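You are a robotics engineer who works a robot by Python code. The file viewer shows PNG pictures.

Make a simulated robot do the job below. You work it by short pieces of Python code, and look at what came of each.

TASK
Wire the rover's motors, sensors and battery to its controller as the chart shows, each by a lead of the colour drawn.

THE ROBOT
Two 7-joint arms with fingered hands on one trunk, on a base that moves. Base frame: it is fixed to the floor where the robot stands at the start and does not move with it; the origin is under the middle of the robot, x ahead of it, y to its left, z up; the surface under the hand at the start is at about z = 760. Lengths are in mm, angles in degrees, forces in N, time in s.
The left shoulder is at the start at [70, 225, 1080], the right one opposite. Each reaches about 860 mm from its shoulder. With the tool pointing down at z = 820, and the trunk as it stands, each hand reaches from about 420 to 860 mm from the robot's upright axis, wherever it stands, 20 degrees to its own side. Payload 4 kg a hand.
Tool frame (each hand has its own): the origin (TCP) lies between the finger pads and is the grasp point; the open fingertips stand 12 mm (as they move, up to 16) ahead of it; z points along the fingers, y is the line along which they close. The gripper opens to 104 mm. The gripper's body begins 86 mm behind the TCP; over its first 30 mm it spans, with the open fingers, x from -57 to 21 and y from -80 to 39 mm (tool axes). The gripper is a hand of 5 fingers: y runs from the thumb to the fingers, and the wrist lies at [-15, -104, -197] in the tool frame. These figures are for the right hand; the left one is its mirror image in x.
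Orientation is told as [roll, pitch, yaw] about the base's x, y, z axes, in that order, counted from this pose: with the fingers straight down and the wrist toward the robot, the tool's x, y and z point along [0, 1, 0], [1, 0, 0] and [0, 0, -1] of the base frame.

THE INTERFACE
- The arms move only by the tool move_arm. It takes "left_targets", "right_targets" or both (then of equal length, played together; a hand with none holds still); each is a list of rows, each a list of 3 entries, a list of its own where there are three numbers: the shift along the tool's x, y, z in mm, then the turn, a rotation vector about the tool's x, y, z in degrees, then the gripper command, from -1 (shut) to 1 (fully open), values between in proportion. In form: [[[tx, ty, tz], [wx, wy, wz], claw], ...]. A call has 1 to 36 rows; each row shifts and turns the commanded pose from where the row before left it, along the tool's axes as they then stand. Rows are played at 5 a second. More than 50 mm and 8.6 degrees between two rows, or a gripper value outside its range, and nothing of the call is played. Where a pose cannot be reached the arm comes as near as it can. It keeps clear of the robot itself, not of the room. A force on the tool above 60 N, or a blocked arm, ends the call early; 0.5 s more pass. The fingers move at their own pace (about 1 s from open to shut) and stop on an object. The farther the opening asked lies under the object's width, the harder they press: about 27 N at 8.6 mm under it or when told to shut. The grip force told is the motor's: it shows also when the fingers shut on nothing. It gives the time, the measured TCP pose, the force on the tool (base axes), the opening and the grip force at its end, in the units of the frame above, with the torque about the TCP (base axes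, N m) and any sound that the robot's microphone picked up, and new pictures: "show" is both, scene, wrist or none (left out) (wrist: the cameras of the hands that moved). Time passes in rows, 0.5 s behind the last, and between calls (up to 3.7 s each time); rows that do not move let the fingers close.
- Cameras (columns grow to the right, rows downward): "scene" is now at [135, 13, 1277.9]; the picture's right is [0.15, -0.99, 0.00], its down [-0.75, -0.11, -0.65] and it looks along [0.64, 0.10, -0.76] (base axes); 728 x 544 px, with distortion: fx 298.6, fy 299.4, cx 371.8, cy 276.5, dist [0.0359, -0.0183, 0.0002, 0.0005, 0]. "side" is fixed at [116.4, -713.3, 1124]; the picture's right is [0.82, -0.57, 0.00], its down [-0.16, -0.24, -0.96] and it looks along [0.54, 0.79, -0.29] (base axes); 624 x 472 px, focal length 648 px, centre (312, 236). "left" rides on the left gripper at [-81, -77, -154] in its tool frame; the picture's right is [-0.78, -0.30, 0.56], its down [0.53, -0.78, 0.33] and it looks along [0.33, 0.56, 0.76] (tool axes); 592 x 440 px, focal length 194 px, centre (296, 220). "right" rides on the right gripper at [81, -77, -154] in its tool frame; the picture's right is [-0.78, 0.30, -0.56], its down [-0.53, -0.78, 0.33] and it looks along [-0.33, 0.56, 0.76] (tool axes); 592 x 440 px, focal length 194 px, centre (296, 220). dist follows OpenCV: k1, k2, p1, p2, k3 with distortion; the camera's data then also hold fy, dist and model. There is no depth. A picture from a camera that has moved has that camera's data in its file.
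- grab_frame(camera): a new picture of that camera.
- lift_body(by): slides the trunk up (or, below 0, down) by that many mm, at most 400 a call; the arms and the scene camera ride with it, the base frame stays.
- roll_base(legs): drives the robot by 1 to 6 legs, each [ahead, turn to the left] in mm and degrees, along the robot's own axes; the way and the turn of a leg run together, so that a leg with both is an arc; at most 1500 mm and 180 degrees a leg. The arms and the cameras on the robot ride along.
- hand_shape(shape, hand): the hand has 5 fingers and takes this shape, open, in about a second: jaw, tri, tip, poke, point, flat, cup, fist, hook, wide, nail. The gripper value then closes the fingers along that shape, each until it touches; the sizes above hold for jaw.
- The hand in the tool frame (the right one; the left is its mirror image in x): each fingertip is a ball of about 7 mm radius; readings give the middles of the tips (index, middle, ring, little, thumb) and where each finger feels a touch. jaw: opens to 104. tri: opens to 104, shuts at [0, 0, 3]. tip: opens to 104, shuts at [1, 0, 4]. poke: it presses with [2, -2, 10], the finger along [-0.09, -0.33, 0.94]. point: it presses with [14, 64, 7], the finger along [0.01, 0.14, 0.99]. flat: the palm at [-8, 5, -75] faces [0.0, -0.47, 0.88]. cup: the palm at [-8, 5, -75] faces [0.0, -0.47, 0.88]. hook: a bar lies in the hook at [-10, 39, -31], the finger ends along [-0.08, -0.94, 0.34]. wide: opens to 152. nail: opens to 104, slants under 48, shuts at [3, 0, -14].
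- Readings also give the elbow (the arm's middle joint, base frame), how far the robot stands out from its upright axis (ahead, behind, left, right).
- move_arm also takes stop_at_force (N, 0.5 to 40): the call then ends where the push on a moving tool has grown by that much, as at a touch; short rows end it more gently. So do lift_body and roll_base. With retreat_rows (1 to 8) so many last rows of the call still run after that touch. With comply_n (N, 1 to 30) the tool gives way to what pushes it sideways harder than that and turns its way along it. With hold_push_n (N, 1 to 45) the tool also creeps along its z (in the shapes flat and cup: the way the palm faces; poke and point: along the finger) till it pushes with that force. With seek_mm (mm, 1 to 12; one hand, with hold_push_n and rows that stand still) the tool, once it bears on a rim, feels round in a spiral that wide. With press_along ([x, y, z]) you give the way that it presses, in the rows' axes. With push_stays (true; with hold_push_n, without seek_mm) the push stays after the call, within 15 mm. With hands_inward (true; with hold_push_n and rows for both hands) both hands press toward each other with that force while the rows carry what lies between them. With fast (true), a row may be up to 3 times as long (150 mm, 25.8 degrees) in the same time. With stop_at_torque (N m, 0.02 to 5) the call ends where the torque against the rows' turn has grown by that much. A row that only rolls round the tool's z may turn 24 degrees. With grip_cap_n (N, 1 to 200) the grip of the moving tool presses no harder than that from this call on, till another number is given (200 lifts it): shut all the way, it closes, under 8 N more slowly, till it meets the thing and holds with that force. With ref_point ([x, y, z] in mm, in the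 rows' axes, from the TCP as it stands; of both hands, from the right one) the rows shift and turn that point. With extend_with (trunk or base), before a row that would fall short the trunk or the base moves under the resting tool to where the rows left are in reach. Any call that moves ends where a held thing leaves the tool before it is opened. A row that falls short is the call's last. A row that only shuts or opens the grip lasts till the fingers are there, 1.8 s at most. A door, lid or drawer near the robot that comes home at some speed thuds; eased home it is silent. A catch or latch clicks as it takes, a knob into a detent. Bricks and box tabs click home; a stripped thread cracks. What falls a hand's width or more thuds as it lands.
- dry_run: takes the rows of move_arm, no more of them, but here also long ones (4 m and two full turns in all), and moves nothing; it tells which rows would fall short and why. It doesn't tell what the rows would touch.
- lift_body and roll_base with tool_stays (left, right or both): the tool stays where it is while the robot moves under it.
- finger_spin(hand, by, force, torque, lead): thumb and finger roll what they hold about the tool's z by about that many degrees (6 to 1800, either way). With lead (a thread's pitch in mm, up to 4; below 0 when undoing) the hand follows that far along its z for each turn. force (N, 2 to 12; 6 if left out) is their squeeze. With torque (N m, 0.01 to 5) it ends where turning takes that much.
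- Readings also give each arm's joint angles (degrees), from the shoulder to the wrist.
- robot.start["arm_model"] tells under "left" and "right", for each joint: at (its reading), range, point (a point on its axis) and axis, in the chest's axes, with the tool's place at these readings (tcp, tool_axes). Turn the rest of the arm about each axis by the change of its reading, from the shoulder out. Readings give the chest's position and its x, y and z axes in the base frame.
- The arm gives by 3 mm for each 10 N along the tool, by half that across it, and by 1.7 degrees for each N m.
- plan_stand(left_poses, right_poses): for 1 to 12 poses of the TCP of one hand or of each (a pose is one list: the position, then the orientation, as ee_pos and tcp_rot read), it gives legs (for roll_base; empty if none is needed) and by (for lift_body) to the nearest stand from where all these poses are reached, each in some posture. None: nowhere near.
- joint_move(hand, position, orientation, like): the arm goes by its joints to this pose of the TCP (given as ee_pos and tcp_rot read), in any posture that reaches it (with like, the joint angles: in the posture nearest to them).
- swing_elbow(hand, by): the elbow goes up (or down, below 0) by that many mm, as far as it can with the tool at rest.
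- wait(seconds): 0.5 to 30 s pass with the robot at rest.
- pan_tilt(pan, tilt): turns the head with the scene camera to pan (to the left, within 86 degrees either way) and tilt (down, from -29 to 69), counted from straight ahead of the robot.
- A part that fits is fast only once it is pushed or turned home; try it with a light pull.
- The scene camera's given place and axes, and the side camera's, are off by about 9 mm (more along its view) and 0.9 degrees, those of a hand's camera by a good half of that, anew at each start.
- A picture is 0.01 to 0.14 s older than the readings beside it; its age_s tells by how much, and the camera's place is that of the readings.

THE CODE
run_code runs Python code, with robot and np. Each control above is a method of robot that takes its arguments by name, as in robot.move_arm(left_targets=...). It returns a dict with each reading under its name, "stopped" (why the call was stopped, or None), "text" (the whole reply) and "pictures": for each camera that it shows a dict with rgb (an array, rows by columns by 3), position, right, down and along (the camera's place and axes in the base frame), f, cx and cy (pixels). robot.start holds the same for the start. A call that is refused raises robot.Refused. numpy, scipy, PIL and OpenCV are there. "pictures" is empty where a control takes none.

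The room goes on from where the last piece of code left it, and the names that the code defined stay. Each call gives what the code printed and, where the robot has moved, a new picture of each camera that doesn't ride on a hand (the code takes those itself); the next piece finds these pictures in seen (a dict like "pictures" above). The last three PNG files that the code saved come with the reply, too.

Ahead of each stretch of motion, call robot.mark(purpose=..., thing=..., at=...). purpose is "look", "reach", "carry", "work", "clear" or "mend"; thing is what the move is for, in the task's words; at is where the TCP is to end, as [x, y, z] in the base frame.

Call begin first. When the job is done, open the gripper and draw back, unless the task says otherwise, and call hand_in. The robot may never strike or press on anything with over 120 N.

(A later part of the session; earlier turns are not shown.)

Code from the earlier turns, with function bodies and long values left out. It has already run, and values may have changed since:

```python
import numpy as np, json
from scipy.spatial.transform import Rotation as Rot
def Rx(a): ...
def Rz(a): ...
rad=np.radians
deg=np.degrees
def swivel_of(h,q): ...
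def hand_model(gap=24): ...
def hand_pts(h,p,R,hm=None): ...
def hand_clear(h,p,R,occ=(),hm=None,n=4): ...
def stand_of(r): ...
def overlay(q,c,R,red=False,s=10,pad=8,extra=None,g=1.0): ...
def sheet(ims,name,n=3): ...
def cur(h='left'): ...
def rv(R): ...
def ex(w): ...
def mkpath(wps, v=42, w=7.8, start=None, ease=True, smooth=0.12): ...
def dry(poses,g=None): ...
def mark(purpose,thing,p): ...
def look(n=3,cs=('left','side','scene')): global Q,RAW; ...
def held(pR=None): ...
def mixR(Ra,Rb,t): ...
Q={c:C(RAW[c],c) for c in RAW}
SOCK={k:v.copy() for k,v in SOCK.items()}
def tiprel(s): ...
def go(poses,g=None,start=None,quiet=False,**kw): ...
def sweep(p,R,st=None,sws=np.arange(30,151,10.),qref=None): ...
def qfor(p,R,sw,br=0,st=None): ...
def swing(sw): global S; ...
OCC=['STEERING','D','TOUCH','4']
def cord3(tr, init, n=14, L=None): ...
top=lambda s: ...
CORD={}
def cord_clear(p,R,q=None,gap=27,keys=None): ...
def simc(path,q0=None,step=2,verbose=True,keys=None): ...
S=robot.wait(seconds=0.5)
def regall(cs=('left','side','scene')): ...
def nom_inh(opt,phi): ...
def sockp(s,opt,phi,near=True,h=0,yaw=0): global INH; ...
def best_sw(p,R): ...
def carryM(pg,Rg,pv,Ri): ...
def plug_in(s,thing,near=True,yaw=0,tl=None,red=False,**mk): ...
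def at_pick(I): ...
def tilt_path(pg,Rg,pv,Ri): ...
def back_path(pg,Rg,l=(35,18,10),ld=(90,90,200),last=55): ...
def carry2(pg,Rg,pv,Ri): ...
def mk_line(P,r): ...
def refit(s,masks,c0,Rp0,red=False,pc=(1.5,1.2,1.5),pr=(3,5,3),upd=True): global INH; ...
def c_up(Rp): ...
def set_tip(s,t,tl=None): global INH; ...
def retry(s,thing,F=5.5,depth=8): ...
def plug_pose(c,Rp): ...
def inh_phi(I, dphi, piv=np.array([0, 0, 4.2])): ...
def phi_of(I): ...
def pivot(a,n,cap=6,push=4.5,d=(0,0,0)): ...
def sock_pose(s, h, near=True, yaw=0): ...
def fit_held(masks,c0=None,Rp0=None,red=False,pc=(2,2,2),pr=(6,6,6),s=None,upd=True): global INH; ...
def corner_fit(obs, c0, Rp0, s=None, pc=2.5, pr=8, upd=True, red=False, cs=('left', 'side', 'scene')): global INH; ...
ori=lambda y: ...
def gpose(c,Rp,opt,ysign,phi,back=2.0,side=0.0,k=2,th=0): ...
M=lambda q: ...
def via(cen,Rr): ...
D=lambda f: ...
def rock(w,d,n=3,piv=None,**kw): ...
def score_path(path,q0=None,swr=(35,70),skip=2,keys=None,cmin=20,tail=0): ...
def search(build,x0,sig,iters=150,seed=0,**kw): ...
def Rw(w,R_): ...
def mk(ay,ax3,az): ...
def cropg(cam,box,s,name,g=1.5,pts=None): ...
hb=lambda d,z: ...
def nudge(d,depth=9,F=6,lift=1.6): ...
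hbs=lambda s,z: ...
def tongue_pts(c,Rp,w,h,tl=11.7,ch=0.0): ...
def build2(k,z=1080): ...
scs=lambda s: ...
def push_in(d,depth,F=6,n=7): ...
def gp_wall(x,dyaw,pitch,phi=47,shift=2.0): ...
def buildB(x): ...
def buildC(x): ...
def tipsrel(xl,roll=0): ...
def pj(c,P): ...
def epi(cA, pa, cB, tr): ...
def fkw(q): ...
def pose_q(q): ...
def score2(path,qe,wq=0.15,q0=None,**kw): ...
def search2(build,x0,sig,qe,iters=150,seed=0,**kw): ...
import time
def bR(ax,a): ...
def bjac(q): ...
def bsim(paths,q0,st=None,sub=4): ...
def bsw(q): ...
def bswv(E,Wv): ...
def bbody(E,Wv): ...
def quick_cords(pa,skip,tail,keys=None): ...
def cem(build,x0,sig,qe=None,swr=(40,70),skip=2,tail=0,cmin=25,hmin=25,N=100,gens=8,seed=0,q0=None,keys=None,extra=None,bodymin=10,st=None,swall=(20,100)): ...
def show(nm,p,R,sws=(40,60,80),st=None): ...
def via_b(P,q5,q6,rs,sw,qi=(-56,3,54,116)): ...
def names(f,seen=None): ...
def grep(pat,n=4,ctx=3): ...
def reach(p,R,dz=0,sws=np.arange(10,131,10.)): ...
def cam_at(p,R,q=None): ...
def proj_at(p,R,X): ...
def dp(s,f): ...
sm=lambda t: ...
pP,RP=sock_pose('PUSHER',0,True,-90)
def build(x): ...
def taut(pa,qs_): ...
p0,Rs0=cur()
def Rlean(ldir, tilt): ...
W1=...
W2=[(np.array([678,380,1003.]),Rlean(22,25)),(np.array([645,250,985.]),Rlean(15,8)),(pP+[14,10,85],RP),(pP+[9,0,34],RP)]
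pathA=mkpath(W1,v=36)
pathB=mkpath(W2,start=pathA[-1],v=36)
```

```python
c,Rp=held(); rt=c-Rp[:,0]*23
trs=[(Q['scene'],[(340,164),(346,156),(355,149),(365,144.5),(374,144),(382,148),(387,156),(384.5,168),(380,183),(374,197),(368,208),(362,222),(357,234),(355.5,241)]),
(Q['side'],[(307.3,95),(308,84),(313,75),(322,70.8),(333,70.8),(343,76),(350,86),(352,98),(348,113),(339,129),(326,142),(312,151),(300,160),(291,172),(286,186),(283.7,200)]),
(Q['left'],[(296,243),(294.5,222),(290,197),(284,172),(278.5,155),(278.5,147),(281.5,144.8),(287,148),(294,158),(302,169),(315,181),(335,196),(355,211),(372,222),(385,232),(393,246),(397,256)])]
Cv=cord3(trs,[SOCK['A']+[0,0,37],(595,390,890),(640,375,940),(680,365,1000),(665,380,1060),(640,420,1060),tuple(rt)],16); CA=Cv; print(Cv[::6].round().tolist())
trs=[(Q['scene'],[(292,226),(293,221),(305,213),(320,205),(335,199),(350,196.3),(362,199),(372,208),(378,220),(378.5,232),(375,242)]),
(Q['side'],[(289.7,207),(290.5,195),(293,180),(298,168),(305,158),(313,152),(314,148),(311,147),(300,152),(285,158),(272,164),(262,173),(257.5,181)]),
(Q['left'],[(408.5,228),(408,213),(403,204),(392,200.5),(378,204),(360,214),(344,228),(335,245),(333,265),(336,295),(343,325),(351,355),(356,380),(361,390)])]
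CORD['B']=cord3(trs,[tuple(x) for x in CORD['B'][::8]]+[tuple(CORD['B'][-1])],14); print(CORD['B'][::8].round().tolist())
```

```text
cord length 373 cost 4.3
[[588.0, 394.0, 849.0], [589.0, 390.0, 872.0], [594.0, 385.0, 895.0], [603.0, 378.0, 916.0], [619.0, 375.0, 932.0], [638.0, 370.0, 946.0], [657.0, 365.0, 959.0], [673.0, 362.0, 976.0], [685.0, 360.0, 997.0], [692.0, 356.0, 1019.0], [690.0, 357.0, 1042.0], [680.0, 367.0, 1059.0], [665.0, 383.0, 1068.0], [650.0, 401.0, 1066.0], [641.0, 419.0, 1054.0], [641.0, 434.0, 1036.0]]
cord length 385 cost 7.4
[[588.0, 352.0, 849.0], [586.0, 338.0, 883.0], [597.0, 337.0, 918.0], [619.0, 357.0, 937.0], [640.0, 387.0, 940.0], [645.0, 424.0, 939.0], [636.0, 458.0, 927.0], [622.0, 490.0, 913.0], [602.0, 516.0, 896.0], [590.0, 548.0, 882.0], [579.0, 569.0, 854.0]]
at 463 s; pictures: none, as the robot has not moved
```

```python
NS=24; LS=373./NS
def hat(w): 
    M=np.zeros(w.shape[:-1]+(3,3)); M[...,0,1]=-w[...,2];M[...,0,2]=w[...,1];M[...,1,0]=w[...,2];M[...,1,2]=-w[...,0];M[...,2,0]=-w[...,1];M[...,2,1]=w[...,0]; return M
def rod_fk(om,Pa,Ra):
    Es=Rot.from_rotvec(om).as_matrix(); Rs_=[]; Rr=Ra
    for E_ in Es: Rr=Rr@E_; Rs_.append(Rr)
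    Rs_=np.array(Rs_); P=np.vstack([Pa,Pa+np.cumsum(Rs_[:-1,:,0]*LS,0)]); return P,Rs_
def rod_relax(om,Pa,Ra,Pb,Rb,ell=110,gj=0.7,obs_=None,it=40,mu=0.15,om0=None):
    om=om.copy(); n=len(om); kk=np.tile([gj,1,1.],(n,1)); kk[0]*=2; kk[-1]*=2; wg=LS*LS/ell**3; om0=0*om if om0 is None else om0
    low=np.tril(np.ones((n,n)),-1)
    for k in range(it):
        P,Rs_=rod_fk(om,Pa,Ra); H_=hat(om); Jr=np.eye(3)-0.5*H_+H_@H_/6; Ax=Rs_@Jr   # columns: world axes
        F=np.zeros_like(P); F[:,2]=-wg; Hs=np.diag((kk+mu).ravel()); 
        Jp=lambda k_: (np.cross(Ax.transpose(0,2,1),(P[k_]-P)[:,None])*(np.arange(n)<k_)[:,None,None]).reshape(-1,3).T
        if obs_ is not None:
            for (OP,OR,ks) in obs_:
                dv=P[:,None]-OP; dd=np.linalg.norm(dv,axis=-1); pen=OR+2-dd; j=pen.argmax(1)
                for i in np.where(pen.max(1)>0)[0]:
                    if i<2 or i>n-3: continue
                    nn=dv[i,j[i]]/dd[i,j[i]]; F[i]+=ks*pen[i,j[i]]*nn; a=nn@Jp(i); Hs=Hs+ks*np.outer(a,a)
        Fs=np.cumsum(F[::-1],0)[::-1]-F; Ms=np.cumsum(np.cross(P,F)[::-1],0)[::-1]-np.cross(P,F); Mj=Ms-np.cross(P,Fs)
        g=(kk*(om-om0)-np.einsum('nij,ni->nj',Ax,Mj)).ravel()
        J=np.vstack([Jp(n-1)/50,Ax.transpose(1,0,2).reshape(3,-1)]); e=np.r_[(Pb-P[-1])/50,rv(Rb@Rs_[-1].T)]
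        Hi=np.linalg.inv(Hs); lam=np.linalg.solve(J@Hi@J.T+1e-4*np.eye(6),e+J@Hi@g); d=Hi@(J.T@lam-g); mx=np.abs(d).max()
        om+=d.reshape(n,3)*min(1,0.12/mx)
        if mx<3e-4: break
    P,Rs_=rod_fk(om,Pa,Ra); return om,P,np.linalg.norm(lam[:3])/50/wg/NS   # end force in cord weights
def rod_init(Cv,Ra,tb,T):
    s=np.r_[0,np.cumsum(np.linalg.norm(np.diff(Cv,axis=0),axis=1))]; P=np.array([np.interp(np.linspace(0,s[-1],NS+1),s,Cv[:,i]) for i in range(3)]).T
    tg=np.diff(P,axis=0); tg=np.vstack([tg/np.linalg.norm(tg,axis=1)[:,None],tb]); Rr=Ra; om=[]
    for t in tg:
        ax=np.cross(Rr[:,0],t); a=np.arctan2(np.linalg.norm(ax),Rr[:,0]@t); Rn=ex(ax/max(np.linalg.norm(ax),1e-9)*a)@Rr@Rx(np.array(rad(T)/(NS+1))); om.append(rv(Rr.T@Rn)); Rr=Rn
    return np.array(om),P,Rr
Pa=SOCK['A']+[0,0,37]; Ra=np.array([[0,0,1.],[1,0,0],[0,1,0]]).T
obsB=[(CORD['B'],np.full(len(CORD['B']),6.0),2e-5)]
om,Pm,Rb0=rod_init(CA,Ra,Rp[:,0],0)
M_=Rb0.T@Rp; print('end roll vs Bishop',deg(np.arctan2(M_[2,1],M_[1,1])), 'A wide axis in Ra: z')
t0=time.time()
for ell in (90,130,180):
  for T in (-360,-270,-180,-90,0,90,180,270,360):
    om,Pm,Rb=rod_init(CA,Ra,Rp[:,0],T); om,P,fe=rod_relax(om,Pa,Ra,rt,Rb,ell,obs_=obsB,it=150)
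    print(ell,T,'rms',np.sqrt(((P-Pm)**2).sum(1).mean()).round(1),'twist',deg(om[:,0].sum()).round(),P[[6,12,18]].round().tolist())
print(time.time()-t0, Pm[[6,12,18]].round())
```

```text
end roll vs Bishop 22.38128703307078 A wide axis in Ra: z
90 -360 rms 111.8 twist 148.0 [[542.0, 409.0, 926.0], [507.0, 412.0, 1008.0], [572.0, 415.0, 1065.0]]
90 -270 rms 28.6 twist -222.0 [[645.0, 400.0, 915.0], [711.0, 379.0, 974.0], [681.0, 385.0, 1053.0]]
90 -180 rms 18.0 twist -183.0 [[641.0, 374.0, 917.0], [688.0, 338.0, 985.0], [659.0, 372.0, 1057.0]]
90 -90 rms 34.3 twist -140.0 [[622.0, 353.0, 921.0], [650.0, 313.0, 996.0], [638.0, 368.0, 1060.0]]
90 0 rms 55.1 twist -90.0 [[597.0, 345.0, 924.0], [607.0, 307.0, 1005.0], [619.0, 371.0, 1063.0]]
90 90 rms 72.6 twist -31.0 [[573.0, 349.0, 927.0], [570.0, 317.0, 1010.0], [604.0, 377.0, 1063.0]]
90 180 rms 87.5 twist 31.0 [[554.0, 362.0, 928.0], [539.0, 339.0, 1012.0], [592.0, 386.0, 1064.0]]
90 270 rms 100.5 twist 92.0 [[543.0, 383.0, 927.0], [517.0, 370.0, 1012.0], [581.0, 398.0, 1065.0]]
90 360 rms 111.7 twist 148.0 [[542.0, 409.0, 926.0], [507.0, 412.0, 1008.0], [572.0, 415.0, 1065.0]]
130 -360 rms 103.9 twist 158.0 [[550.0, 401.0, 932.0], [517.0, 402.0, 1017.0], [579.0, 411.0, 1074.0]]
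130 -270 rms 13.4 twist -247.0 [[637.0, 389.0, 924.0], [695.0, 364.0, 991.0], [669.0, 383.0, 1067.0]]
130 -180 rms 23.2 twist -213.0 [[625.0, 366.0, 927.0], [661.0, 329.0, 1002.0], [644.0, 374.0, 1070.0]]
130 -90 rms 44.3 twist -163.0 [[607.0, 355.0, 929.0], [623.0, 316.0, 1010.0], [625.0, 375.0, 1071.0]]
130 0 rms 61.1 twist -103.0 [[588.0, 354.0, 931.0], [590.0, 319.0, 1016.0], [612.0, 379.0, 1072.0]]
130 90 rms 74.4 twist -38.0 [[572.0, 359.0, 933.0], [563.0, 331.0, 1018.0], [601.0, 384.0, 1073.0]]
130 180 rms 85.6 twist 29.0 [[560.0, 369.0, 933.0], [542.0, 348.0, 1020.0], [593.0, 391.0, 1073.0]]
130 270 rms 95.3 twist 95.0 [[552.0, 384.0, 933.0], [526.0, 372.0, 1019.0], [585.0, 400.0, 1073.0]]
130 360 rms 103.9 twist 159.0 [[550.0, 401.0, 932.0], [517.0, 401.0, 1017.0], [579.0, 411.0, 1074.0]]
180 -360 rms 102.0 twist 161.0 [[552.0, 399.0, 933.0], [520.0, 400.0, 1019.0], [581.0, 411.0, 1076.0]]
180 -270 rms 10.0 twist -256.0 [[634.0, 385.0, 926.0], [689.0, 359.0, 995.0], [664.0, 382.0, 1070.0]]
180 -180 rms 26.8 twist -220.0 [[621.0, 365.0, 929.0], [653.0, 328.0, 1006.0], [640.0, 375.0, 1073.0]]
180 -90 rms 46.7 twist -167.0 [[604.0, 357.0, 931.0], [617.0, 319.0, 1013.0], [623.0, 377.0, 1074.0]]
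180 0 rms 62.1 twist -106.0 [[587.0, 356.0, 933.0], [587.0, 323.0, 1018.0], [611.0, 381.0, 1074.0]]
180 90 rms 74.5 twist -40.0 [[572.0, 362.0, 934.0], [562.0, 334.0, 1020.0], [601.0, 386.0, 1075.0]]
180 180 rms 84.9 twist 28.0 [[561.0, 371.0, 934.0], [543.0, 351.0, 1021.0], [593.0, 392.0, 1075.0]]
180 270 rms 93.9 twist 96.0 [[554.0, 384.0, 934.0], [528.0, 372.0, 1021.0], [587.0, 400.0, 1076.0]]
180 360 rms 101.9 twist 161.0 [[552.0, 399.0, 933.0], [520.0, 399.0, 1019.0], [581.0, 411.0, 1076.0]]
1.4247303009033203 [[ 618.  375.  932.]
 [ 684.  360.  994.]
 [ 668.  380. 1068.]]
at 463 s; pictures: none, as the robot has not moved
```

```python
pF,RF=sock_pose('PUSHER',0,False,-90); print(pF,RF.round(2),deg(np.arctan2(-RF[1,2],-RF[0,2])))
print(hand_clear('left',pF,RF,OCC,hand_model(14)),cord_clear(pF,RF,None,14,keys=list('BCD1234')))
for dz in (0,80,160):
    st2=list(stand_of(S)); st2[3]=1237+dz; print(dz); sweep(pF,RF,st=tuple(st2),sws=np.arange(60,141,10.))
# rod along the clockwise route
def hand_obs(p,R): return (p+HP14@R.T,HR14,3e-4)
_H=hand_pts('left',np.zeros(3),np.eye(3),hand_model(14)); print({k:len(v[0]) for k,v in _H.items()})
HP14=np.vstack([v[0] for v in _H.values()]); HR14=np.concatenate([np.broadcast_to(v[1],len(v[0])) for v in _H.values()])
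def rod_run(om,path,Eroll,ell=120,Pa=Pa,Ra=Ra,sub=3,start=None,verbose=3,obs0=None):
    prev=start or cur(); out=[]
    for i,(p,R) in enumerate(path):
        for j in range(sub):
            t=(j+1)/sub; pp=prev[0]+(p-prev[0])*t; RR=mixR(prev[1],R,t); c_,Rp_=held((pp,RR))
            om,P,fe=rod_relax(om,Pa,Ra,c_-Rp_[:,0]*23,Rp_@Eroll,ell,obs_=(obs0 if obs0 is not None else obsB)+[hand_obs(pp,RR)],it=25)
        prev=(p,R); out.append((om,P))
        if verbose and (i%verbose==0 or i==len(path)-1):
            loc=(P[[-4,-7,-10]]-p)@R; hc=(np.linalg.norm(P[2:-3,None]-(p+HP14@R.T),axis=-1)-HR14).min()
            print(i,p.round(),'twist',deg(om[:,0].sum()).round(),'F',round(fe,1),'hand',round(hc),'tool y of cord',loc[:,1].round(),P[[6,12,18]].round().tolist())
    return out
for T in (-158,-248):
    om,Pm,Rb=rod_init(CA,Ra,Rp[:,0],T); Er=Rp.T@Rb; om,P,fe=rod_relax(om,Pa,Ra,rt,Rb,120,obs_=obsB,it=150); print('T',T)
    out=rod_run(om,pathB,Er)
```

```text
[574.85 129.89 824.47] [[-0.81 -0.24  0.54]
 [-0.15  0.97  0.2 ]
 [-0.57  0.08 -0.82]] -159.79161203055943
[(6.0, 'tips', 'PUSHER_m'), (18.5, 'fingers', 'PUSHER_m'), (22.5, 'curled', 'plugTOUCH'), (27.0, 'curled', 'PUSHER_m')] [(-8, '2', 'curled'), (-6, 'C', 'fingers'), (-2, '4', 'palm'), (99, 'D', 'fingers'), (148, '3', 'curled'), (184, 'B', 'curled'), (233, '1', 'curled')]
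0
  sw 60 room -23 body 62 [  41.   18.  -64.   79.   12. -130. -177.] [-168.  130.    3.]
  sw 70 room -3 body 71 [  48.   20.  -74.   79.   24. -128. -169.] [-156.  128.   11.]
  sw 80 room 21 body 77 [  54.   21.  -84.   79.   36. -124. -162.] [-144.  124.   18.]
  sw 90 room 45 body 82 [  61.   21.  -95.   79.   46. -120. -156.] [-134.  120.   24.]
  sw 100 room 52 body 84 [  67.   20. -105.   79.   56. -115. -152.] [-124.  115.   28.]
  sw 110 room 44 body 85 [  73.   18. -115.   79.   65. -109. -148.] [-115.  109.   32.]
  sw 120 room 50 body 83 [  79.   15. -124.   79.   73. -103. -146.] [-107.  103.   34.]
  sw 130 room 57 body 80 [  84.   11. -133.   79.   81.  -97. -144.] [-99.  97.  36.]
  sw 140 room 56 body 76 [  88.    7. -142.   79.   89.  -90. -144.] [-91.  90.  36.]
80
  sw 60 room -14 body 49 [  38.   13.  -66.   63.    9. -117. -175.] [-171.  117.    5.]
  sw 70 room 10 body 56 [  43.   15.  -76.   63.   20. -115. -169.] [-160.  115.   11.]
  sw 80 room 28 body 62 [  49.   15.  -86.   63.   31. -113. -163.] [-149.  113.   17.]
  sw 90 room 39 body 66 [  54.   15.  -96.   63.   41. -110. -159.] [-139.  110.   21.]
  sw 100 room 46 body 69 [  59.   14. -106.   63.   51. -106. -155.] [-129.  106.   25.]
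  sw 110 room 49 body 70 [  64.   12. -116.   63.   60. -102. -152.] [-120.  102.   28.]
  sw 120 room 51 body 70 [  68.   10. -125.   63.   69.  -97. -149.] [-111.   97.   31.]
  sw 130 room 51 body 68 [  72.    7. -135.   63.   77.  -92. -148.] [-103.   92.   32.]
  sw 140 room 51 body 65 [  76.    3. -143.   63.   86.  -86. -147.] [-94.  86.  33.]
160
  sw 60 room 8 body 28 [  38.    3.  -68.   38.    8. -100. -173.] [-172.  100.    7.]
  sw 70 room 15 body 33 [  41.    4.  -78.   38.   18.  -99. -169.] [-162.   99.   11.]
  sw 80 room 21 body 36 [  44.    4.  -88.   38.   27.  -98. -166.] [-153.   98.   14.]
  sw 90 room 26 body 39 [  47.    4.  -97.   38.   37.  -96. -164.] [-143.   96.   16.]
  sw 100 room 31 body 42 [  50.    4. -107.   38.   47.  -94. -161.] [-133.   94.   19.]
  sw 110 room 33 body 43 [  53.    2. -117.   38.   56.  -91. -159.] [-124.   91.   21.]
  sw 120 room 35 body 43 [  56.    1. -126.   38.   66.  -88. -157.] [-114.   88.   23.]
  sw 130 room 36 body 43 [  58.   -1. -136.   38.   75.  -85. -156.] [-105.   85.   24.]
  sw 140 room 37 body 42 [  60.   -4. -145.   38.   85.  -82. -156.] [-95.  82.  24.]
{'tips': 9, 'fingers': 29, 'curled': 59, 'palm': 36, 'flange': 4, 'wrist': 1, 'cam': 21}
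T -158
0 [ 657.  450. 1005.] twist -204.0 F 0.5 hand 27 tool y of cord [15. 50. 83.] [[622.0, 361.0, 926.0], [652.0, 320.0, 1002.0], [643.0, 370.0, 1069.0]]
3 [ 677.  399. 1004.] twist -212.0 F 0.5 hand 26 tool y of cord [18. 56. 87.] [[615.0, 351.0, 923.0], [638.0, 292.0, 989.0], [644.0, 328.0, 1065.0]]
6 [665. 312. 996.] twist -194.0 F 0.8 hand 24 tool y of cord [25. 65. 71.] [[614.0, 341.0, 914.0], [635.0, 260.0, 954.0], [640.0, 243.0, 1037.0]]
9 [629. 211. 971.] twist 145.0 F 1.3 hand -7 tool y of cord [ -4. -32. -71.] [[621.0, 375.0, 932.0], [670.0, 331.0, 997.0], [669.0, 255.0, 1043.0]]
12 [592. 137. 908.] twist 147.0 F 1.3 hand -5 tool y of cord [ -4. -29. -69.] [[610.0, 352.0, 925.0], [643.0, 273.0, 961.0], [637.0, 184.0, 979.0]]
14 [588. 128. 858.] twist 177.0 F 0.6 hand 18 tool y of cord [ -9. -40. -81.] [[588.0, 353.0, 930.0], [591.0, 268.0, 966.0], [590.0, 177.0, 953.0]]
T -248
0 [ 657.  450. 1005.] twist -241.0 F 0.6 hand 21 tool y of cord [20. 63. 96.] [[637.0, 381.0, 923.0], [691.0, 349.0, 990.0], [668.0, 374.0, 1066.0]]
3 [ 677.  399. 1004.] twist -230.0 F 0.7 hand 17 tool y of cord [23. 68. 91.] [[636.0, 370.0, 920.0], [689.0, 320.0, 977.0], [678.0, 328.0, 1058.0]]
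6 [665. 312. 996.] twist 152.0 F 0.6 hand 23 tool y of cord [-11. -48. -91.] [[589.0, 416.0, 939.0], [594.0, 422.0, 1030.0], [621.0, 356.0, 1079.0]]
9 [629. 211. 971.] twist 112.0 F 0.6 hand 19 tool y of cord [-12. -51. -97.] [[595.0, 388.0, 942.0], [607.0, 349.0, 1024.0], [617.0, 266.0, 1056.0]]
12 [592. 137. 908.] twist 89.0 F 0.6 hand 17 tool y of cord [-12. -48. -92.] [[590.0, 360.0, 934.0], [594.0, 285.0, 988.0], [594.0, 194.0, 995.0]]
14 [588. 128. 858.] twist 88.0 F 0.6 hand 19 tool y of cord [-10. -41. -82.] [[588.0, 353.0, 930.0], [589.0, 269.0, 966.0], [588.0, 178.0, 953.0]]
at 463 s; pictures: none, as the robot has not moved
```

```python
def rod_run2(om,path,Eroll,ell=120,Pa=Pa,Ra=Ra,sub=2,start=None,verbose=3,obs0=None,it=20):
    prev=start or cur(); out=[]; hmin=1e9; smin=1e9; fmax=0
    for i,(p,R) in enumerate(path):
        for j in range(sub):
            t=(j+1)/sub; pp=prev[0]+(p-prev[0])*t; RR=mixR(prev[1],R,t); c_,Rp_=held((pp,RR))
            om,P,fe=rod_relax(om,Pa,Ra,c_-Rp_[:,0]*23,Rp_@Eroll,ell,obs_=(obs0 if obs0 is not None else obsB),it=it)
            Pd=np.vstack([P,(P[1:]+P[:-1])/2]); far=np.linalg.norm(Pd-P[-1],axis=1)>25
            hc=(np.linalg.norm(Pd[far,None]-(pp+HP14@RR.T),axis=-1)-HR14).min()-1.6; hmin=min(hmin,hc)
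            Dm=np.linalg.norm(P[:,None]-P,axis=-1); sc=Dm[np.triu_indices(len(P),4)].min(); smin=min(smin,sc); fmax=max(fmax,fe)
        prev=(p,R); out.append((om,P))
        if verbose and (i%verbose==0 or i==len(path)-1):
            loc=(P[[-4,-7,-10]]-p)@R
            print(i,p.round(),'twist',deg(om[:,0].sum()).round(),'F',round(fe,1),'hand',round(hc),'self',round(sc),'tool y',loc[:,1].round(),P[[6,12,18]].round().tolist())
    return out,hmin,smin,fmax
ST={}
for T,ell in ((-158,90),(-248,140)):
    om,Pm,Rb=rod_init(CA,Ra,Rp[:,0],T); Er=Rp.T@Rb; om,P,fe=rod_relax(om,Pa,Ra,rt,Rb,ell,obs_=obsB,it=150); ST[T]=(om,Er,ell)
def tiltL(R,a): return ex(rad(np.array([-a,0,0.])))@R
W=[(np.array([715,500,1080.]),Rlean(40,80)),(np.array([750,380,1090.]),Rlean(0,90)),(np.array([710,200,1030.]),tiltL(Rlean(-20,70),15)),(np.array([630,110,940.]),tiltL(Rlean(10,20),25)),(pP+[9,0,60],RP),(pP+[9,0,30],RP),(pP,RP)]
pathB=mkpath(W,v=36); print(len(pathB))
for T,(om,Er,ell) in ST.items():
    print('T',T); o_=rod_run2(om,pathB,Er,ell); print(o_[1:])
qs=simc(pathB,step=3,keys=list('BCD1234'))
```

```text
32
T -158
0 [ 655.  464. 1013.] twist -189.0 F 0.3 hand 20 self 60 tool y [19. 57. 92.] [[634.0, 367.0, 921.0], [672.0, 331.0, 994.0], [651.0, 377.0, 1063.0]]
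3 [ 687.  495. 1055.] twist -243.0 F 0.3 hand 22 self 61 tool y [14. 43. 73.] [[620.0, 365.0, 929.0], [642.0, 341.0, 1014.0], [642.0, 401.0, 1079.0]]
6 [ 713.  500. 1079.] twist -268.0 F 0.2 hand 22 self 61 tool y [11. 32. 59.] [[611.0, 362.0, 932.0], [626.0, 348.0, 1019.0], [644.0, 413.0, 1079.0]]
9 [ 738.  458. 1087.] twist -291.0 F 0.2 hand 23 self 61 tool y [ 8. 23. 45.] [[589.0, 359.0, 934.0], [590.0, 353.0, 1024.0], [637.0, 408.0, 1078.0]]
12 [ 750.  372. 1090.] twist -290.0 F 0.2 hand 20 self 60 tool y [15. 44. 77.] [[611.0, 347.0, 921.0], [618.0, 299.0, 997.0], [648.0, 339.0, 1070.0]]
15 [ 731.  264. 1060.] twist -276.0 F 0.4 hand 23 self 59 tool y [16. 38. 43.] [[634.0, 349.0, 904.0], [641.0, 265.0, 934.0], [639.0, 254.0, 1021.0]]
18 [ 703.  186. 1021.] twist -308.0 F 0.4 hand 27 self 58 tool y [  8.   8. -12.] [[630.0, 342.0, 898.0], [626.0, 253.0, 907.0], [615.0, 210.0, 983.0]]
21 [673. 139. 987.] twist -364.0 F 0.5 hand 29 self 58 tool y [ -3. -23. -59.] [[613.0, 332.0, 899.0], [597.0, 242.0, 908.0], [588.0, 181.0, 973.0]]
24 [639. 112. 951.] twist -409.0 F 0.5 hand 26 self 57 tool y [-12. -47. -91.] [[605.0, 329.0, 898.0], [580.0, 240.0, 904.0], [568.0, 171.0, 961.0]]
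27 [601. 121. 914.] twist -417.0 F 0.5 hand 26 self 56 tool y [-14. -52. -92.] [[595.0, 325.0, 893.0], [555.0, 242.0, 893.0], [537.0, 172.0, 946.0]]
30 [585. 128. 839.] twist -406.0 F 0.5 hand 25 self 56 tool y [-15. -55. -94.] [[606.0, 324.0, 879.0], [561.0, 250.0, 852.0], [532.0, 176.0, 889.0]]
31 [579. 128. 824.] twist -402.0 F 0.5 hand 22 self 56 tool y [ -19.  -63. -100.] [[619.0, 330.0, 876.0], [576.0, 259.0, 841.0], [537.0, 187.0, 875.0]]
(np.float64(19.41270605546209), np.float64(55.48923582045223), np.float64(0.5344158033574334))
T -248
0 [ 655.  464. 1013.] twist -268.0 F 0.9 hand 19 self 59 tool y [17. 56. 91.] [[630.0, 377.0, 927.0], [674.0, 345.0, 1001.0], [654.0, 382.0, 1073.0]]
3 [ 687.  495. 1055.] twist -334.0 F 0.7 hand 21 self 60 tool y [12. 39. 68.] [[615.0, 372.0, 934.0], [636.0, 349.0, 1020.0], [639.0, 404.0, 1088.0]]
6 [ 713.  500. 1079.] twist -360.0 F 0.6 hand 22 self 61 tool y [ 8. 25. 50.] [[605.0, 370.0, 936.0], [617.0, 356.0, 1026.0], [639.0, 417.0, 1087.0]]
9 [ 738.  458. 1087.] twist -379.0 F 0.7 hand 22 self 61 tool y [ 7. 23. 48.] [[595.0, 366.0, 937.0], [597.0, 354.0, 1027.0], [637.0, 407.0, 1086.0]]
12 [ 750.  372. 1090.] twist -401.0 F 0.7 hand 21 self 61 tool y [ 7. 24. 49.] [[590.0, 357.0, 933.0], [587.0, 329.0, 1020.0], [638.0, 360.0, 1084.0]]
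15 [ 731.  264. 1060.] twist -397.0 F 0.4 hand 20 self 60 tool y [13. 37. 50.] [[611.0, 343.0, 917.0], [604.0, 266.0, 965.0], [624.0, 260.0, 1049.0]]
18 [ 703.  186. 1021.] twist -412.0 F 0.3 hand 24 self 59 tool y [10. 15. -2.] [[620.0, 343.0, 910.0], [610.0, 254.0, 927.0], [605.0, 210.0, 1001.0]]
21 [673. 139. 987.] twist -476.0 F 0.6 hand 27 self 59 tool y [  0. -18. -54.] [[606.0, 338.0, 912.0], [586.0, 250.0, 931.0], [582.0, 184.0, 991.0]]
24 [639. 112. 951.] twist -529.0 F 0.9 hand 24 self 59 tool y [ -8. -40. -85.] [[599.0, 337.0, 913.0], [573.0, 250.0, 934.0], [567.0, 174.0, 982.0]]
27 [601. 121. 914.] twist -548.0 F 1.1 hand 24 self 59 tool y [ -9. -45. -90.] [[587.0, 333.0, 910.0], [548.0, 251.0, 928.0], [541.0, 173.0, 970.0]]
30 [585. 128. 839.] twist -571.0 F 1.0 hand 23 self 59 tool y [ -5. -38. -84.] [[589.0, 332.0, 906.0], [545.0, 250.0, 910.0], [542.0, 163.0, 925.0]]
31 [579. 128. 824.] twist -585.0 F 1.1 hand 23 self 59 tool y [ -5. -36. -81.] [[591.0, 334.0, 909.0], [549.0, 251.0, 911.0], [542.0, 163.0, 916.0]]
(np.float64(18.61687934433679), np.float64(58.377840827239964), np.float64(1.154709895289641))
n=32 room 95@25 body 118 joint -36(j5)@31 hand (5.6, 'tips', 'PUSHER_m')@31 max dq 21 end sw 139 [-93. 140.  32.  64. 200. -53. -87.]
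cords (0, 'C', 'tips') @ 30
  0 [ 655.  464. 1013.] sw 53 [-28.  69.  44.  92.  90. -72. -29.] (116.5, 'palm', 'back') (71, 'B', 'tips')
  3 [ 687.  495. 1055.] sw 50 [-29.  70.  50.  97.  77. -70. -38.] (107.3, 'curled', 'back') (128, 'B', 'tips')
  6 [ 713.  500. 1079.] sw 52 [-31.  69.  50. 104.  62. -62. -45.] (98.1, 'curled', 'back') (160, 'B', 'tips')
  9 [ 738.  458. 1087.] sw 54 [-30.  71.  46. 100.  79. -52. -72.] (83.2, 'tips', 'back') (167, 'B', 'fingers')
  12 [ 750.  372. 1090.] sw 65 [-24.  79.  32.  96. 103. -44. -97.] (73.7, 'tips', 'back') (173, 'B', 'fingers')
  15 [ 731.  264. 1060.] sw 96 [ -40.  102.   25.   93.  151.  -31. -123.] (88.8, 'tips', 'back') (149, 'B', 'cam')
  18 [ 703.  186. 1021.] sw 107 [ -62.  112.   39.   87.  174.  -37. -133.] (114.9, 'curled', 'back') (119, 'B', 'cam')
  21 [673. 139. 987.] sw 116 [ -71.  122.   39.   81.  185.  -43. -121.] (102.2, 'wrist', 'back') (129, 'B', 'cam')
  24 [639. 112. 951.] sw 122 [ -80.  128.   41.   74.  196.  -51. -109.] (93.5, 'wrist', 'back') (114, 'C', 'tips')
  27 [601. 121. 914.] sw 130 [-80. 133.  33.  75. 197. -51. -92.] (91.4, 'tips', 'PUSHER_m') (65, 'C', 'tips')
  30 [585. 128. 839.] sw 139 [-90. 140.  31.  65. 199. -53. -85.] (20.6, 'tips', 'PUSHER_m') (0, 'C', 'tips')
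  31 [579. 128. 824.] sw 139 [-93. 140.  32.  64. 200. -53. -87.] (5.6, 'tips', 'PUSHER_m') (0, 'C', 'fingers')
at 463 s; pictures: none, as the robot has not moved
```

```python
for T,ell in ((-158,70),(-300,110),(-200,110)):
    om,Pm,Rb=rod_init(CA,Ra,Rp[:,0],T); Er=Rp.T@Rb; om,P,fe=rod_relax(om,Pa,Ra,rt,Rb,ell,obs_=obsB,it=150); ST[(T,ell)]=(om,Er,ell); print(T,ell,np.sqrt(((P-Pm)**2).sum(1).mean()).round(1))
p0,Rs0=cur()
cands={'a':[(np.array([735,400,1065.]),Rlean(10,80)),(np.array([712,200,1020.]),tiltL(Rlean(-15,68),15)),(np.array([632,112,940.]),tiltL(Rlean(10,22),22)),(pP+[10,0,62],RP),(pP+[9,0,32],RP)],
'b':[(np.array([740,400,1040.]),Rlean(10,80)),(np.array([722,200,990.]),tiltL(Rlean(-15,70),15)),(np.array([640,105,925.]),tiltL(Rlean(8,28),22)),(pP+[10,0,58],RP),(pP+[9,0,32],RP)],
'c':[(np.array([745,400,1070.]),Rlean(10,90)),(np.array([725,190,1020.]),tiltL(Rlean(-25,80),10)),(np.array([645,100,940.]),tiltL(Rlean(0,35),25)),(pP+[10,0,62],RP),(pP+[9,0,32],RP)]}
for k,W in cands.items():
    pa=mkpath(W,v=38); print(k,len(pa))
    for T,(om,Er,ell) in ST.items():
        o_=rod_run2(om,pa,Er,ell,verbose=0); om2,P=o_[0][-1]; print('  ',T,np.round(o_[1:],1),deg(om2[:,0].sum()).round(),((P[[-4,-7,-10]]-pa[-1][0])@pa[-1][1])[:,1].round())
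    for sw in (53,40,32):
        qs=simc(pa,qfor(p0,Rs0,sw),verbose=False,keys=list('BCD1234')); print('    sw0',sw,'max q2',qs[:,1].max().round())
```

```text
-158 70 41.4
-300 110 27.7
-200 110 15.3
a 27
   -158 [19.4 55.4  0.5] -411.0 [-13. -52. -91.]
   -248 [18.4 58.3  1.2] -564.0 [ -7. -40. -86.]
   (-158, 70) [17.5 52.   0.6] -376.0 [-17. -53. -97.]
   (-300, 110) [14.8 55.5  0.9] -552.0 [-13. -53. -92.]
   (-200, 110) [19.2 57.4  0.6] -486.0 [ -9. -45. -88.]
n=27 room 99@21 body 120 joint -31(j5)@26 hand (37.6, 'tips', 'PUSHER_m')@26 max dq 29 end sw 136 [-88. 138.  32.  67. 195. -53. -82.]
cords (11, 'C', 'tips') @ 26
    sw0 53 max q2 138.0
n=27 room 91@26 body 102 joint 34(j6)@25 hand (37.6, 'tips', 'PUSHER_m')@26 max dq 9 end sw 46 [ 32.  39. -26.  67.  98. -80. -39.]
cords (11, 'C', 'tips') @ 26
    sw0 40 max q2 69.0
n=27 room 79@26 body 96 joint 28(j6)@0 hand (37.6, 'tips', 'PUSHER_m')@26 max dq 7 end sw 38 [ 30.  36. -19.  67.  92. -84. -39.]
cords (11, 'C', 'tips') @ 26
    sw0 32 max q2 64.0
b 27
   -158 [18.9 55.5  0.5] -411.0 [-13. -52. -91.]
   -248 [18.4 58.4  1.1] -564.0 [ -7. -40. -86.]
   (-158, 70) [17.5 52.   0.6] -375.0 [-17. -53. -97.]
   (-300, 110) [14.7 55.6  0.9] -552.0 [-13. -53. -92.]
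   (-200, 110) [19.1 57.4  0.6] -486.0 [ -9. -45. -88.]
n=27 room 103@25 body 111 joint 40(j1)@0 hand (37.6, 'tips', 'PUSHER_m')@26 max dq 17 end sw 57 [ 36.  44. -38.  67. 107. -74. -41.]
cords (11, 'C', 'tips') @ 26
    sw0 53 max q2 79.0
n=27 room 86@26 body 100 joint 32(j6)@25 hand (37.6, 'tips', 'PUSHER_m')@26 max dq 7 end sw 43 [ 31.  38. -24.  67.  96. -82. -39.]
cords (11, 'C', 'tips') @ 26
    sw0 40 max q2 67.0
n=27 room 75@26 body 94 joint 28(j6)@25 hand (37.6, 'tips', 'PUSHER_m')@26 max dq 7 end sw 36 [ 30.  35. -17.  67.  90. -86. -39.]
cords (11, 'C', 'tips') @ 26
    sw0 32 max q2 62.0
c 30
   -158 [19.1 55.4  0.5] -411.0 [-13. -52. -91.]
   -248 [18.5 58.3  1.2] -564.0 [ -7. -40. -86.]
   (-158, 70) [17.6 52.   0.6] -376.0 [-17. -53. -97.]
   (-300, 110) [14.9 55.5  0.9] -552.0 [-13. -53. -92.]
   (-200, 110) [19.1 57.3  0.6] -486.0 [ -9. -45. -88.]
n=30 room 103@28 body 113 joint 40(j1)@0 hand (37.6, 'tips', 'PUSHER_m')@29 max dq 20 end sw 59 [ 38.  45. -41.  67. 110. -73. -41.]
cords (11, 'C', 'tips') @ 29
    sw0 53 max q2 80.0
n=30 room 92@29 body 103 joint 34(j6)@0 hand (37.6, 'tips', 'PUSHER_m')@29 max dq 9 end sw 47 [ 33.  40. -27.  67.  99. -80. -39.]
cords (11, 'C', 'tips') @ 29
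    sw0 40 max q2 67.0
n=30 room 82@29 body 97 joint 29(j6)@0 hand (37.6, 'tips', 'PUSHER_m')@29 max dq 7 end sw 40 [ 31.  37. -21.  67.  94. -83. -39.]
cords (11, 'C', 'tips') @ 29
    sw0 32 max q2 63.0
at 463 s; pictures: none, as the robot has not moved
```

```python
W=cands['b']; mark('carry','orange lead to PUSHER',pP)
swing(42)
pathA=mkpath(W[:2],v=38); qs=simc(pathA,verbose=False,keys=list('BCD1234'))
go(pathA,-1)
look(3); regall()
cropg('left',(100,60,520,440),2.5,'c.png',1.0) if False else cropg('left',(0,0,592,440),2,'c.png',1.0)
cropg('side',(220,20,480,300),4,'b.png',1.2)
cropg('scene',(320,110,540,320),5,'a.png',1.2)
```

```text
swing by -36.83141122775305
t 463.3 stop: None | p [ 649.26  453.92 1004.5 ] F [ 1.23  0.73 -0.7 ] Tq [-0.01 -0.   -0.01] gap 8.3 gf 19.9 
  q [-17.4, 64.0, 40.0, 91.3, 86.2, -78.3, -27.2] sw 44 arm clear 173 chest z 1235.9 tips [-1.4, 10.0, 4.2] [-0.3, -10.9, 2.2]
   left_touch : [[-0.6, 8.7, 3.0], None, None, None, [-0.6, -7.9, 2.6]]
n=16 room 123@15 body 126 joint 38(j6)@0 hand (76.9, 'curled', 'back')@6 max dq 7 end sw 43 [ 24.  53.  -8.  86.  97. -63. -98.]
cords (67, 'B', 'tips') @ 0
t 467.0 stop: None | p [720.09 198.92 991.1 ] F [ 0.32 -0.95  0.4 ] Tq [ 0.01 -0.03  0.02] gap 6.4 gf 20.3 
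  q [24.1, 52.6, -7.6, 86.1, 96.9, -63.6, -97.6] sw 43 arm clear 123 chest z 1235.9 tips [-1.4, 10.0, 4.2] [0.7, -10.8, 3.0]
   left_touch : [[-0.7, 8.7, 3.9], None, None, None, [-0.2, -8.0, 3.3]]
   left joints allow a turn about the tool's z of : [130.0, -120.0]
  err [-1.91 -1.08  1.1 ] [ 0.12  0.06 -0.25]
no sockets
at 467 s; pictures: scene, side, c.png, b.png, a.png
```

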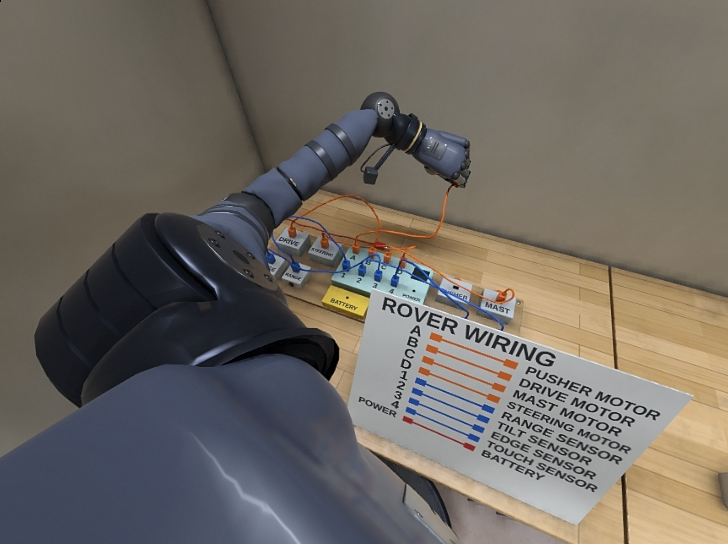

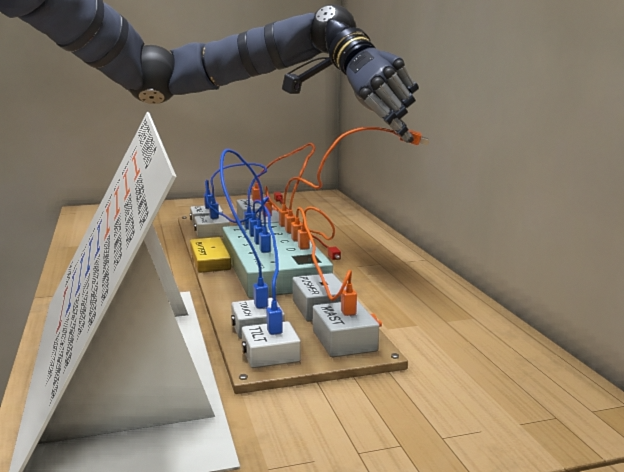

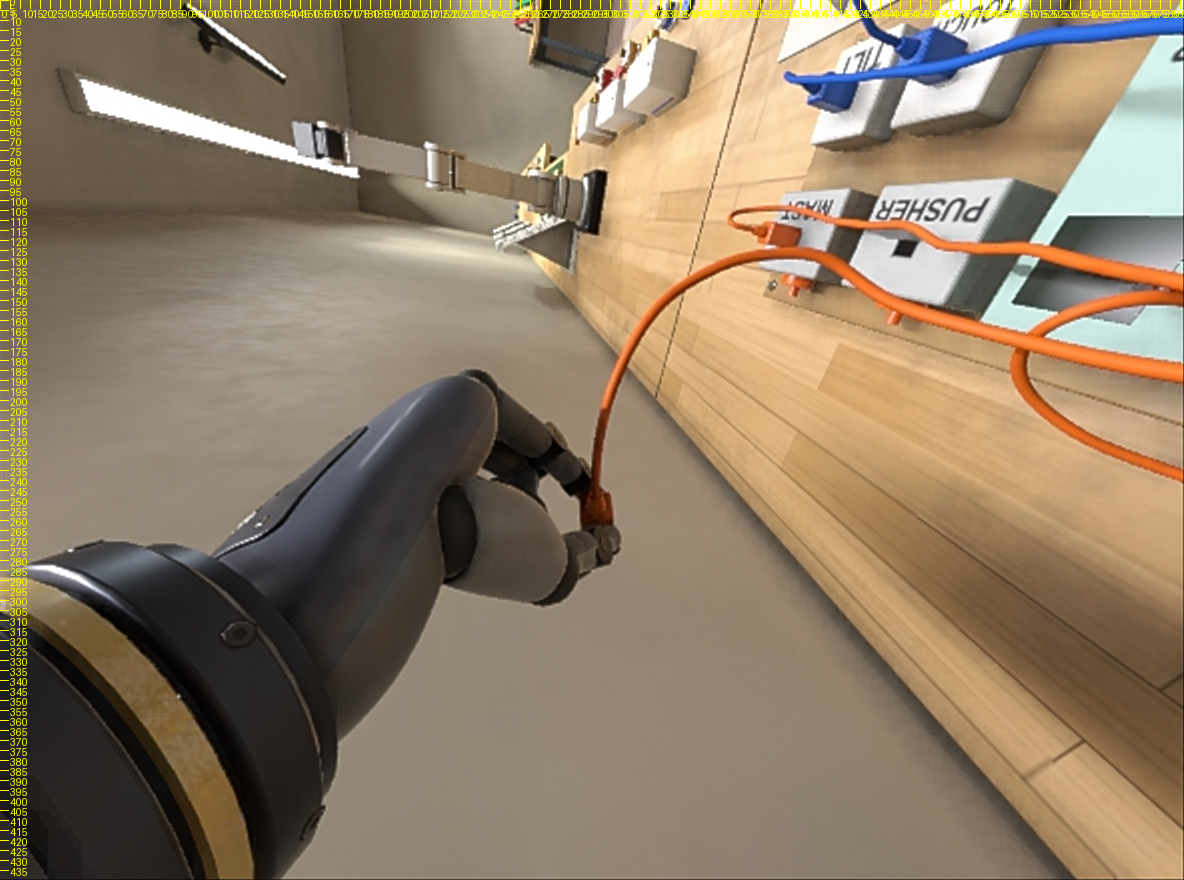

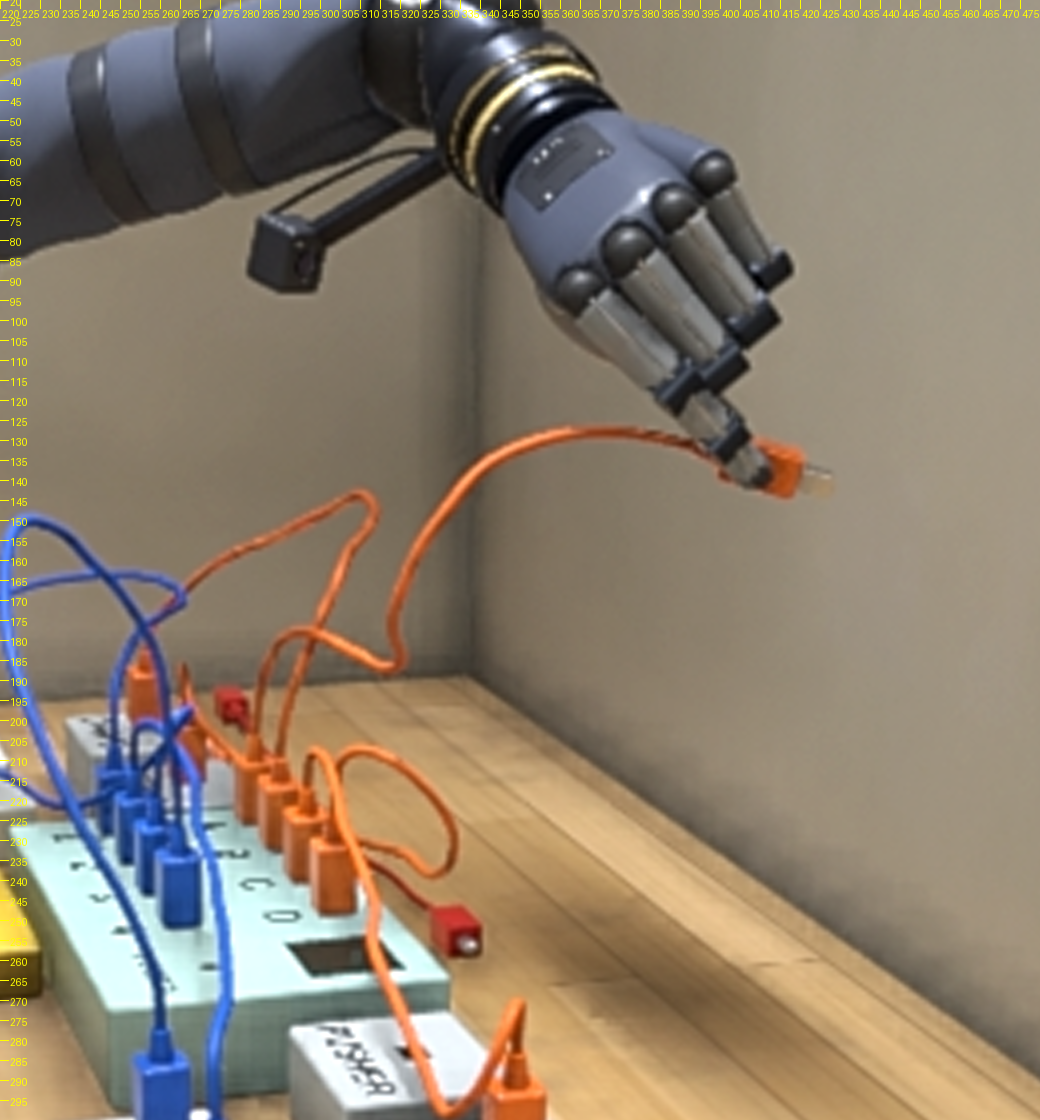

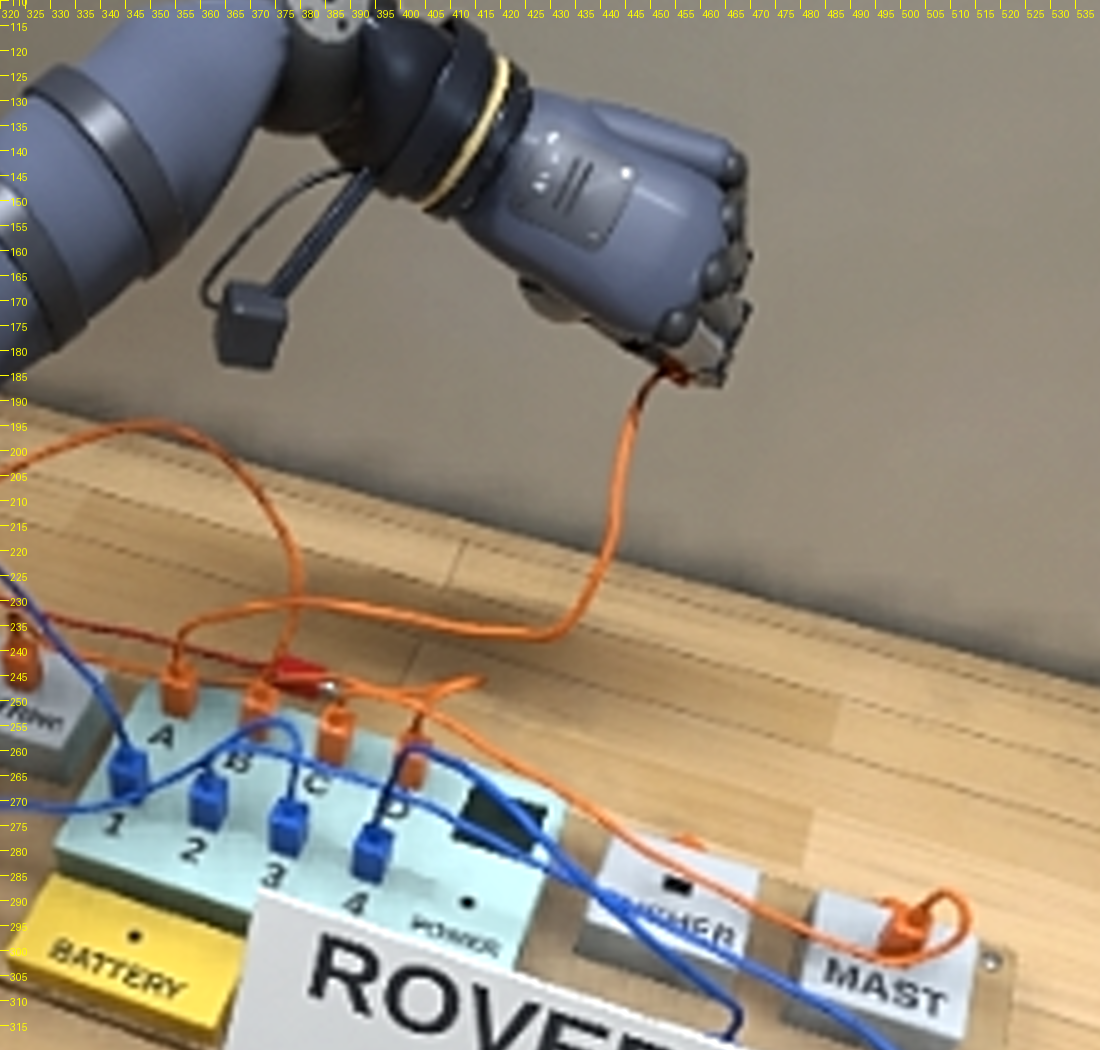

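```python
look(8); c,Rp=held()
sheet([overlay(Q['left'],c,Rp,False,pad=10,s=14,g=1.8),overlay(Q['side'],c,Rp,False,pad=10,s=12,g=1.3)],'a.png'); cropg('left',(278,232,322,280),18,'b.png',2.0)
```

```text
at 467 s; pictures: a.png, b.png
```

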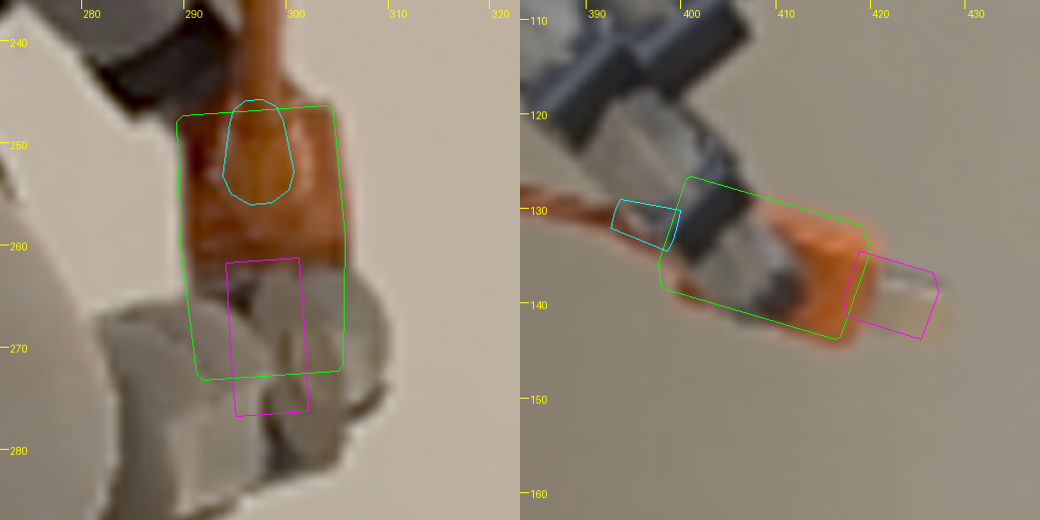

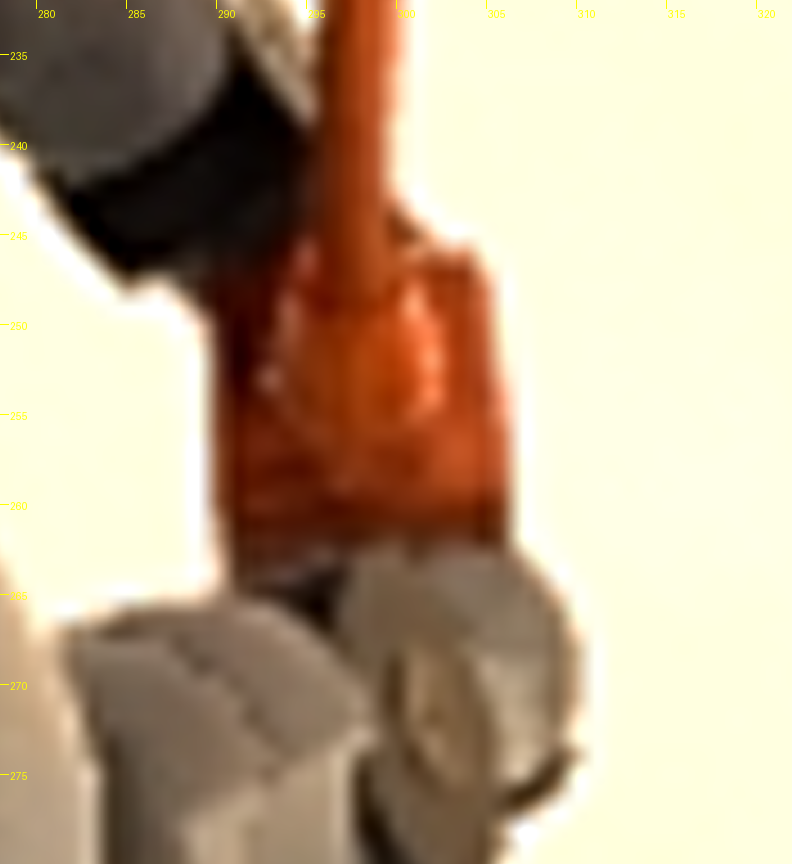

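```python
pathB=mkpath(W[2:],v=34,w=7); qs=simc(pathB,verbose=False,keys=list('BCD1234'))
go(pathB,-1)
look(6); regall(); print(tiprel('PUSHER'))
cropg('left',(150,120,450,400),3,'c.png',1.0)
c,Rp=held(); m_=pj('side',[c])[0].round().astype(int); cropg('side',(m_[0]-25,m_[1]-25,m_[0]+25,m_[1]+48),13,'b.png',1.2,pts=pj('side',scs('PUSHER')))
cropg('left',(272,236,322,286),18,'a.png',1.2,pts=pj('left',scs('PUSHER')))
```

```text
n=14 room 93@13 body 104 joint 35(j6)@12 hand (37.6, 'tips', 'PUSHER_m')@13 max dq 7 end sw 47 [ 33.  40. -28.  67.  99. -80. -39.]
cords (11, 'C', 'tips') @ 13
t 470.4 stop: None | p [589.23 128.28 855.7 ] F [-1.36 -0.03 -0.6 ] Tq [ 0.04 -0.04  0.02] gap 6.4 gf 19.6 
  q [32.7, 40.0, -27.6, 66.5, 99.5, -79.5, -40.1] sw 47 arm clear 92 chest z 1237.6 tips [-1.4, 10.0, 4.2] [0.7, -10.8, 3.0]
   left_touch : [[-1.0, 7.3, 4.1], None, None, None, [0.5, -7.7, 3.0]]
   left joints allow a turn about the tool's z of : [40.0, -190.0]
  err [ 1.67  0.32 -0.77] [-0.06 -0.22 -0.18]
no sockets
[10.78  0.3  19.72]
at 471 s; pictures: scene, side, c.png, b.png, a.png
```

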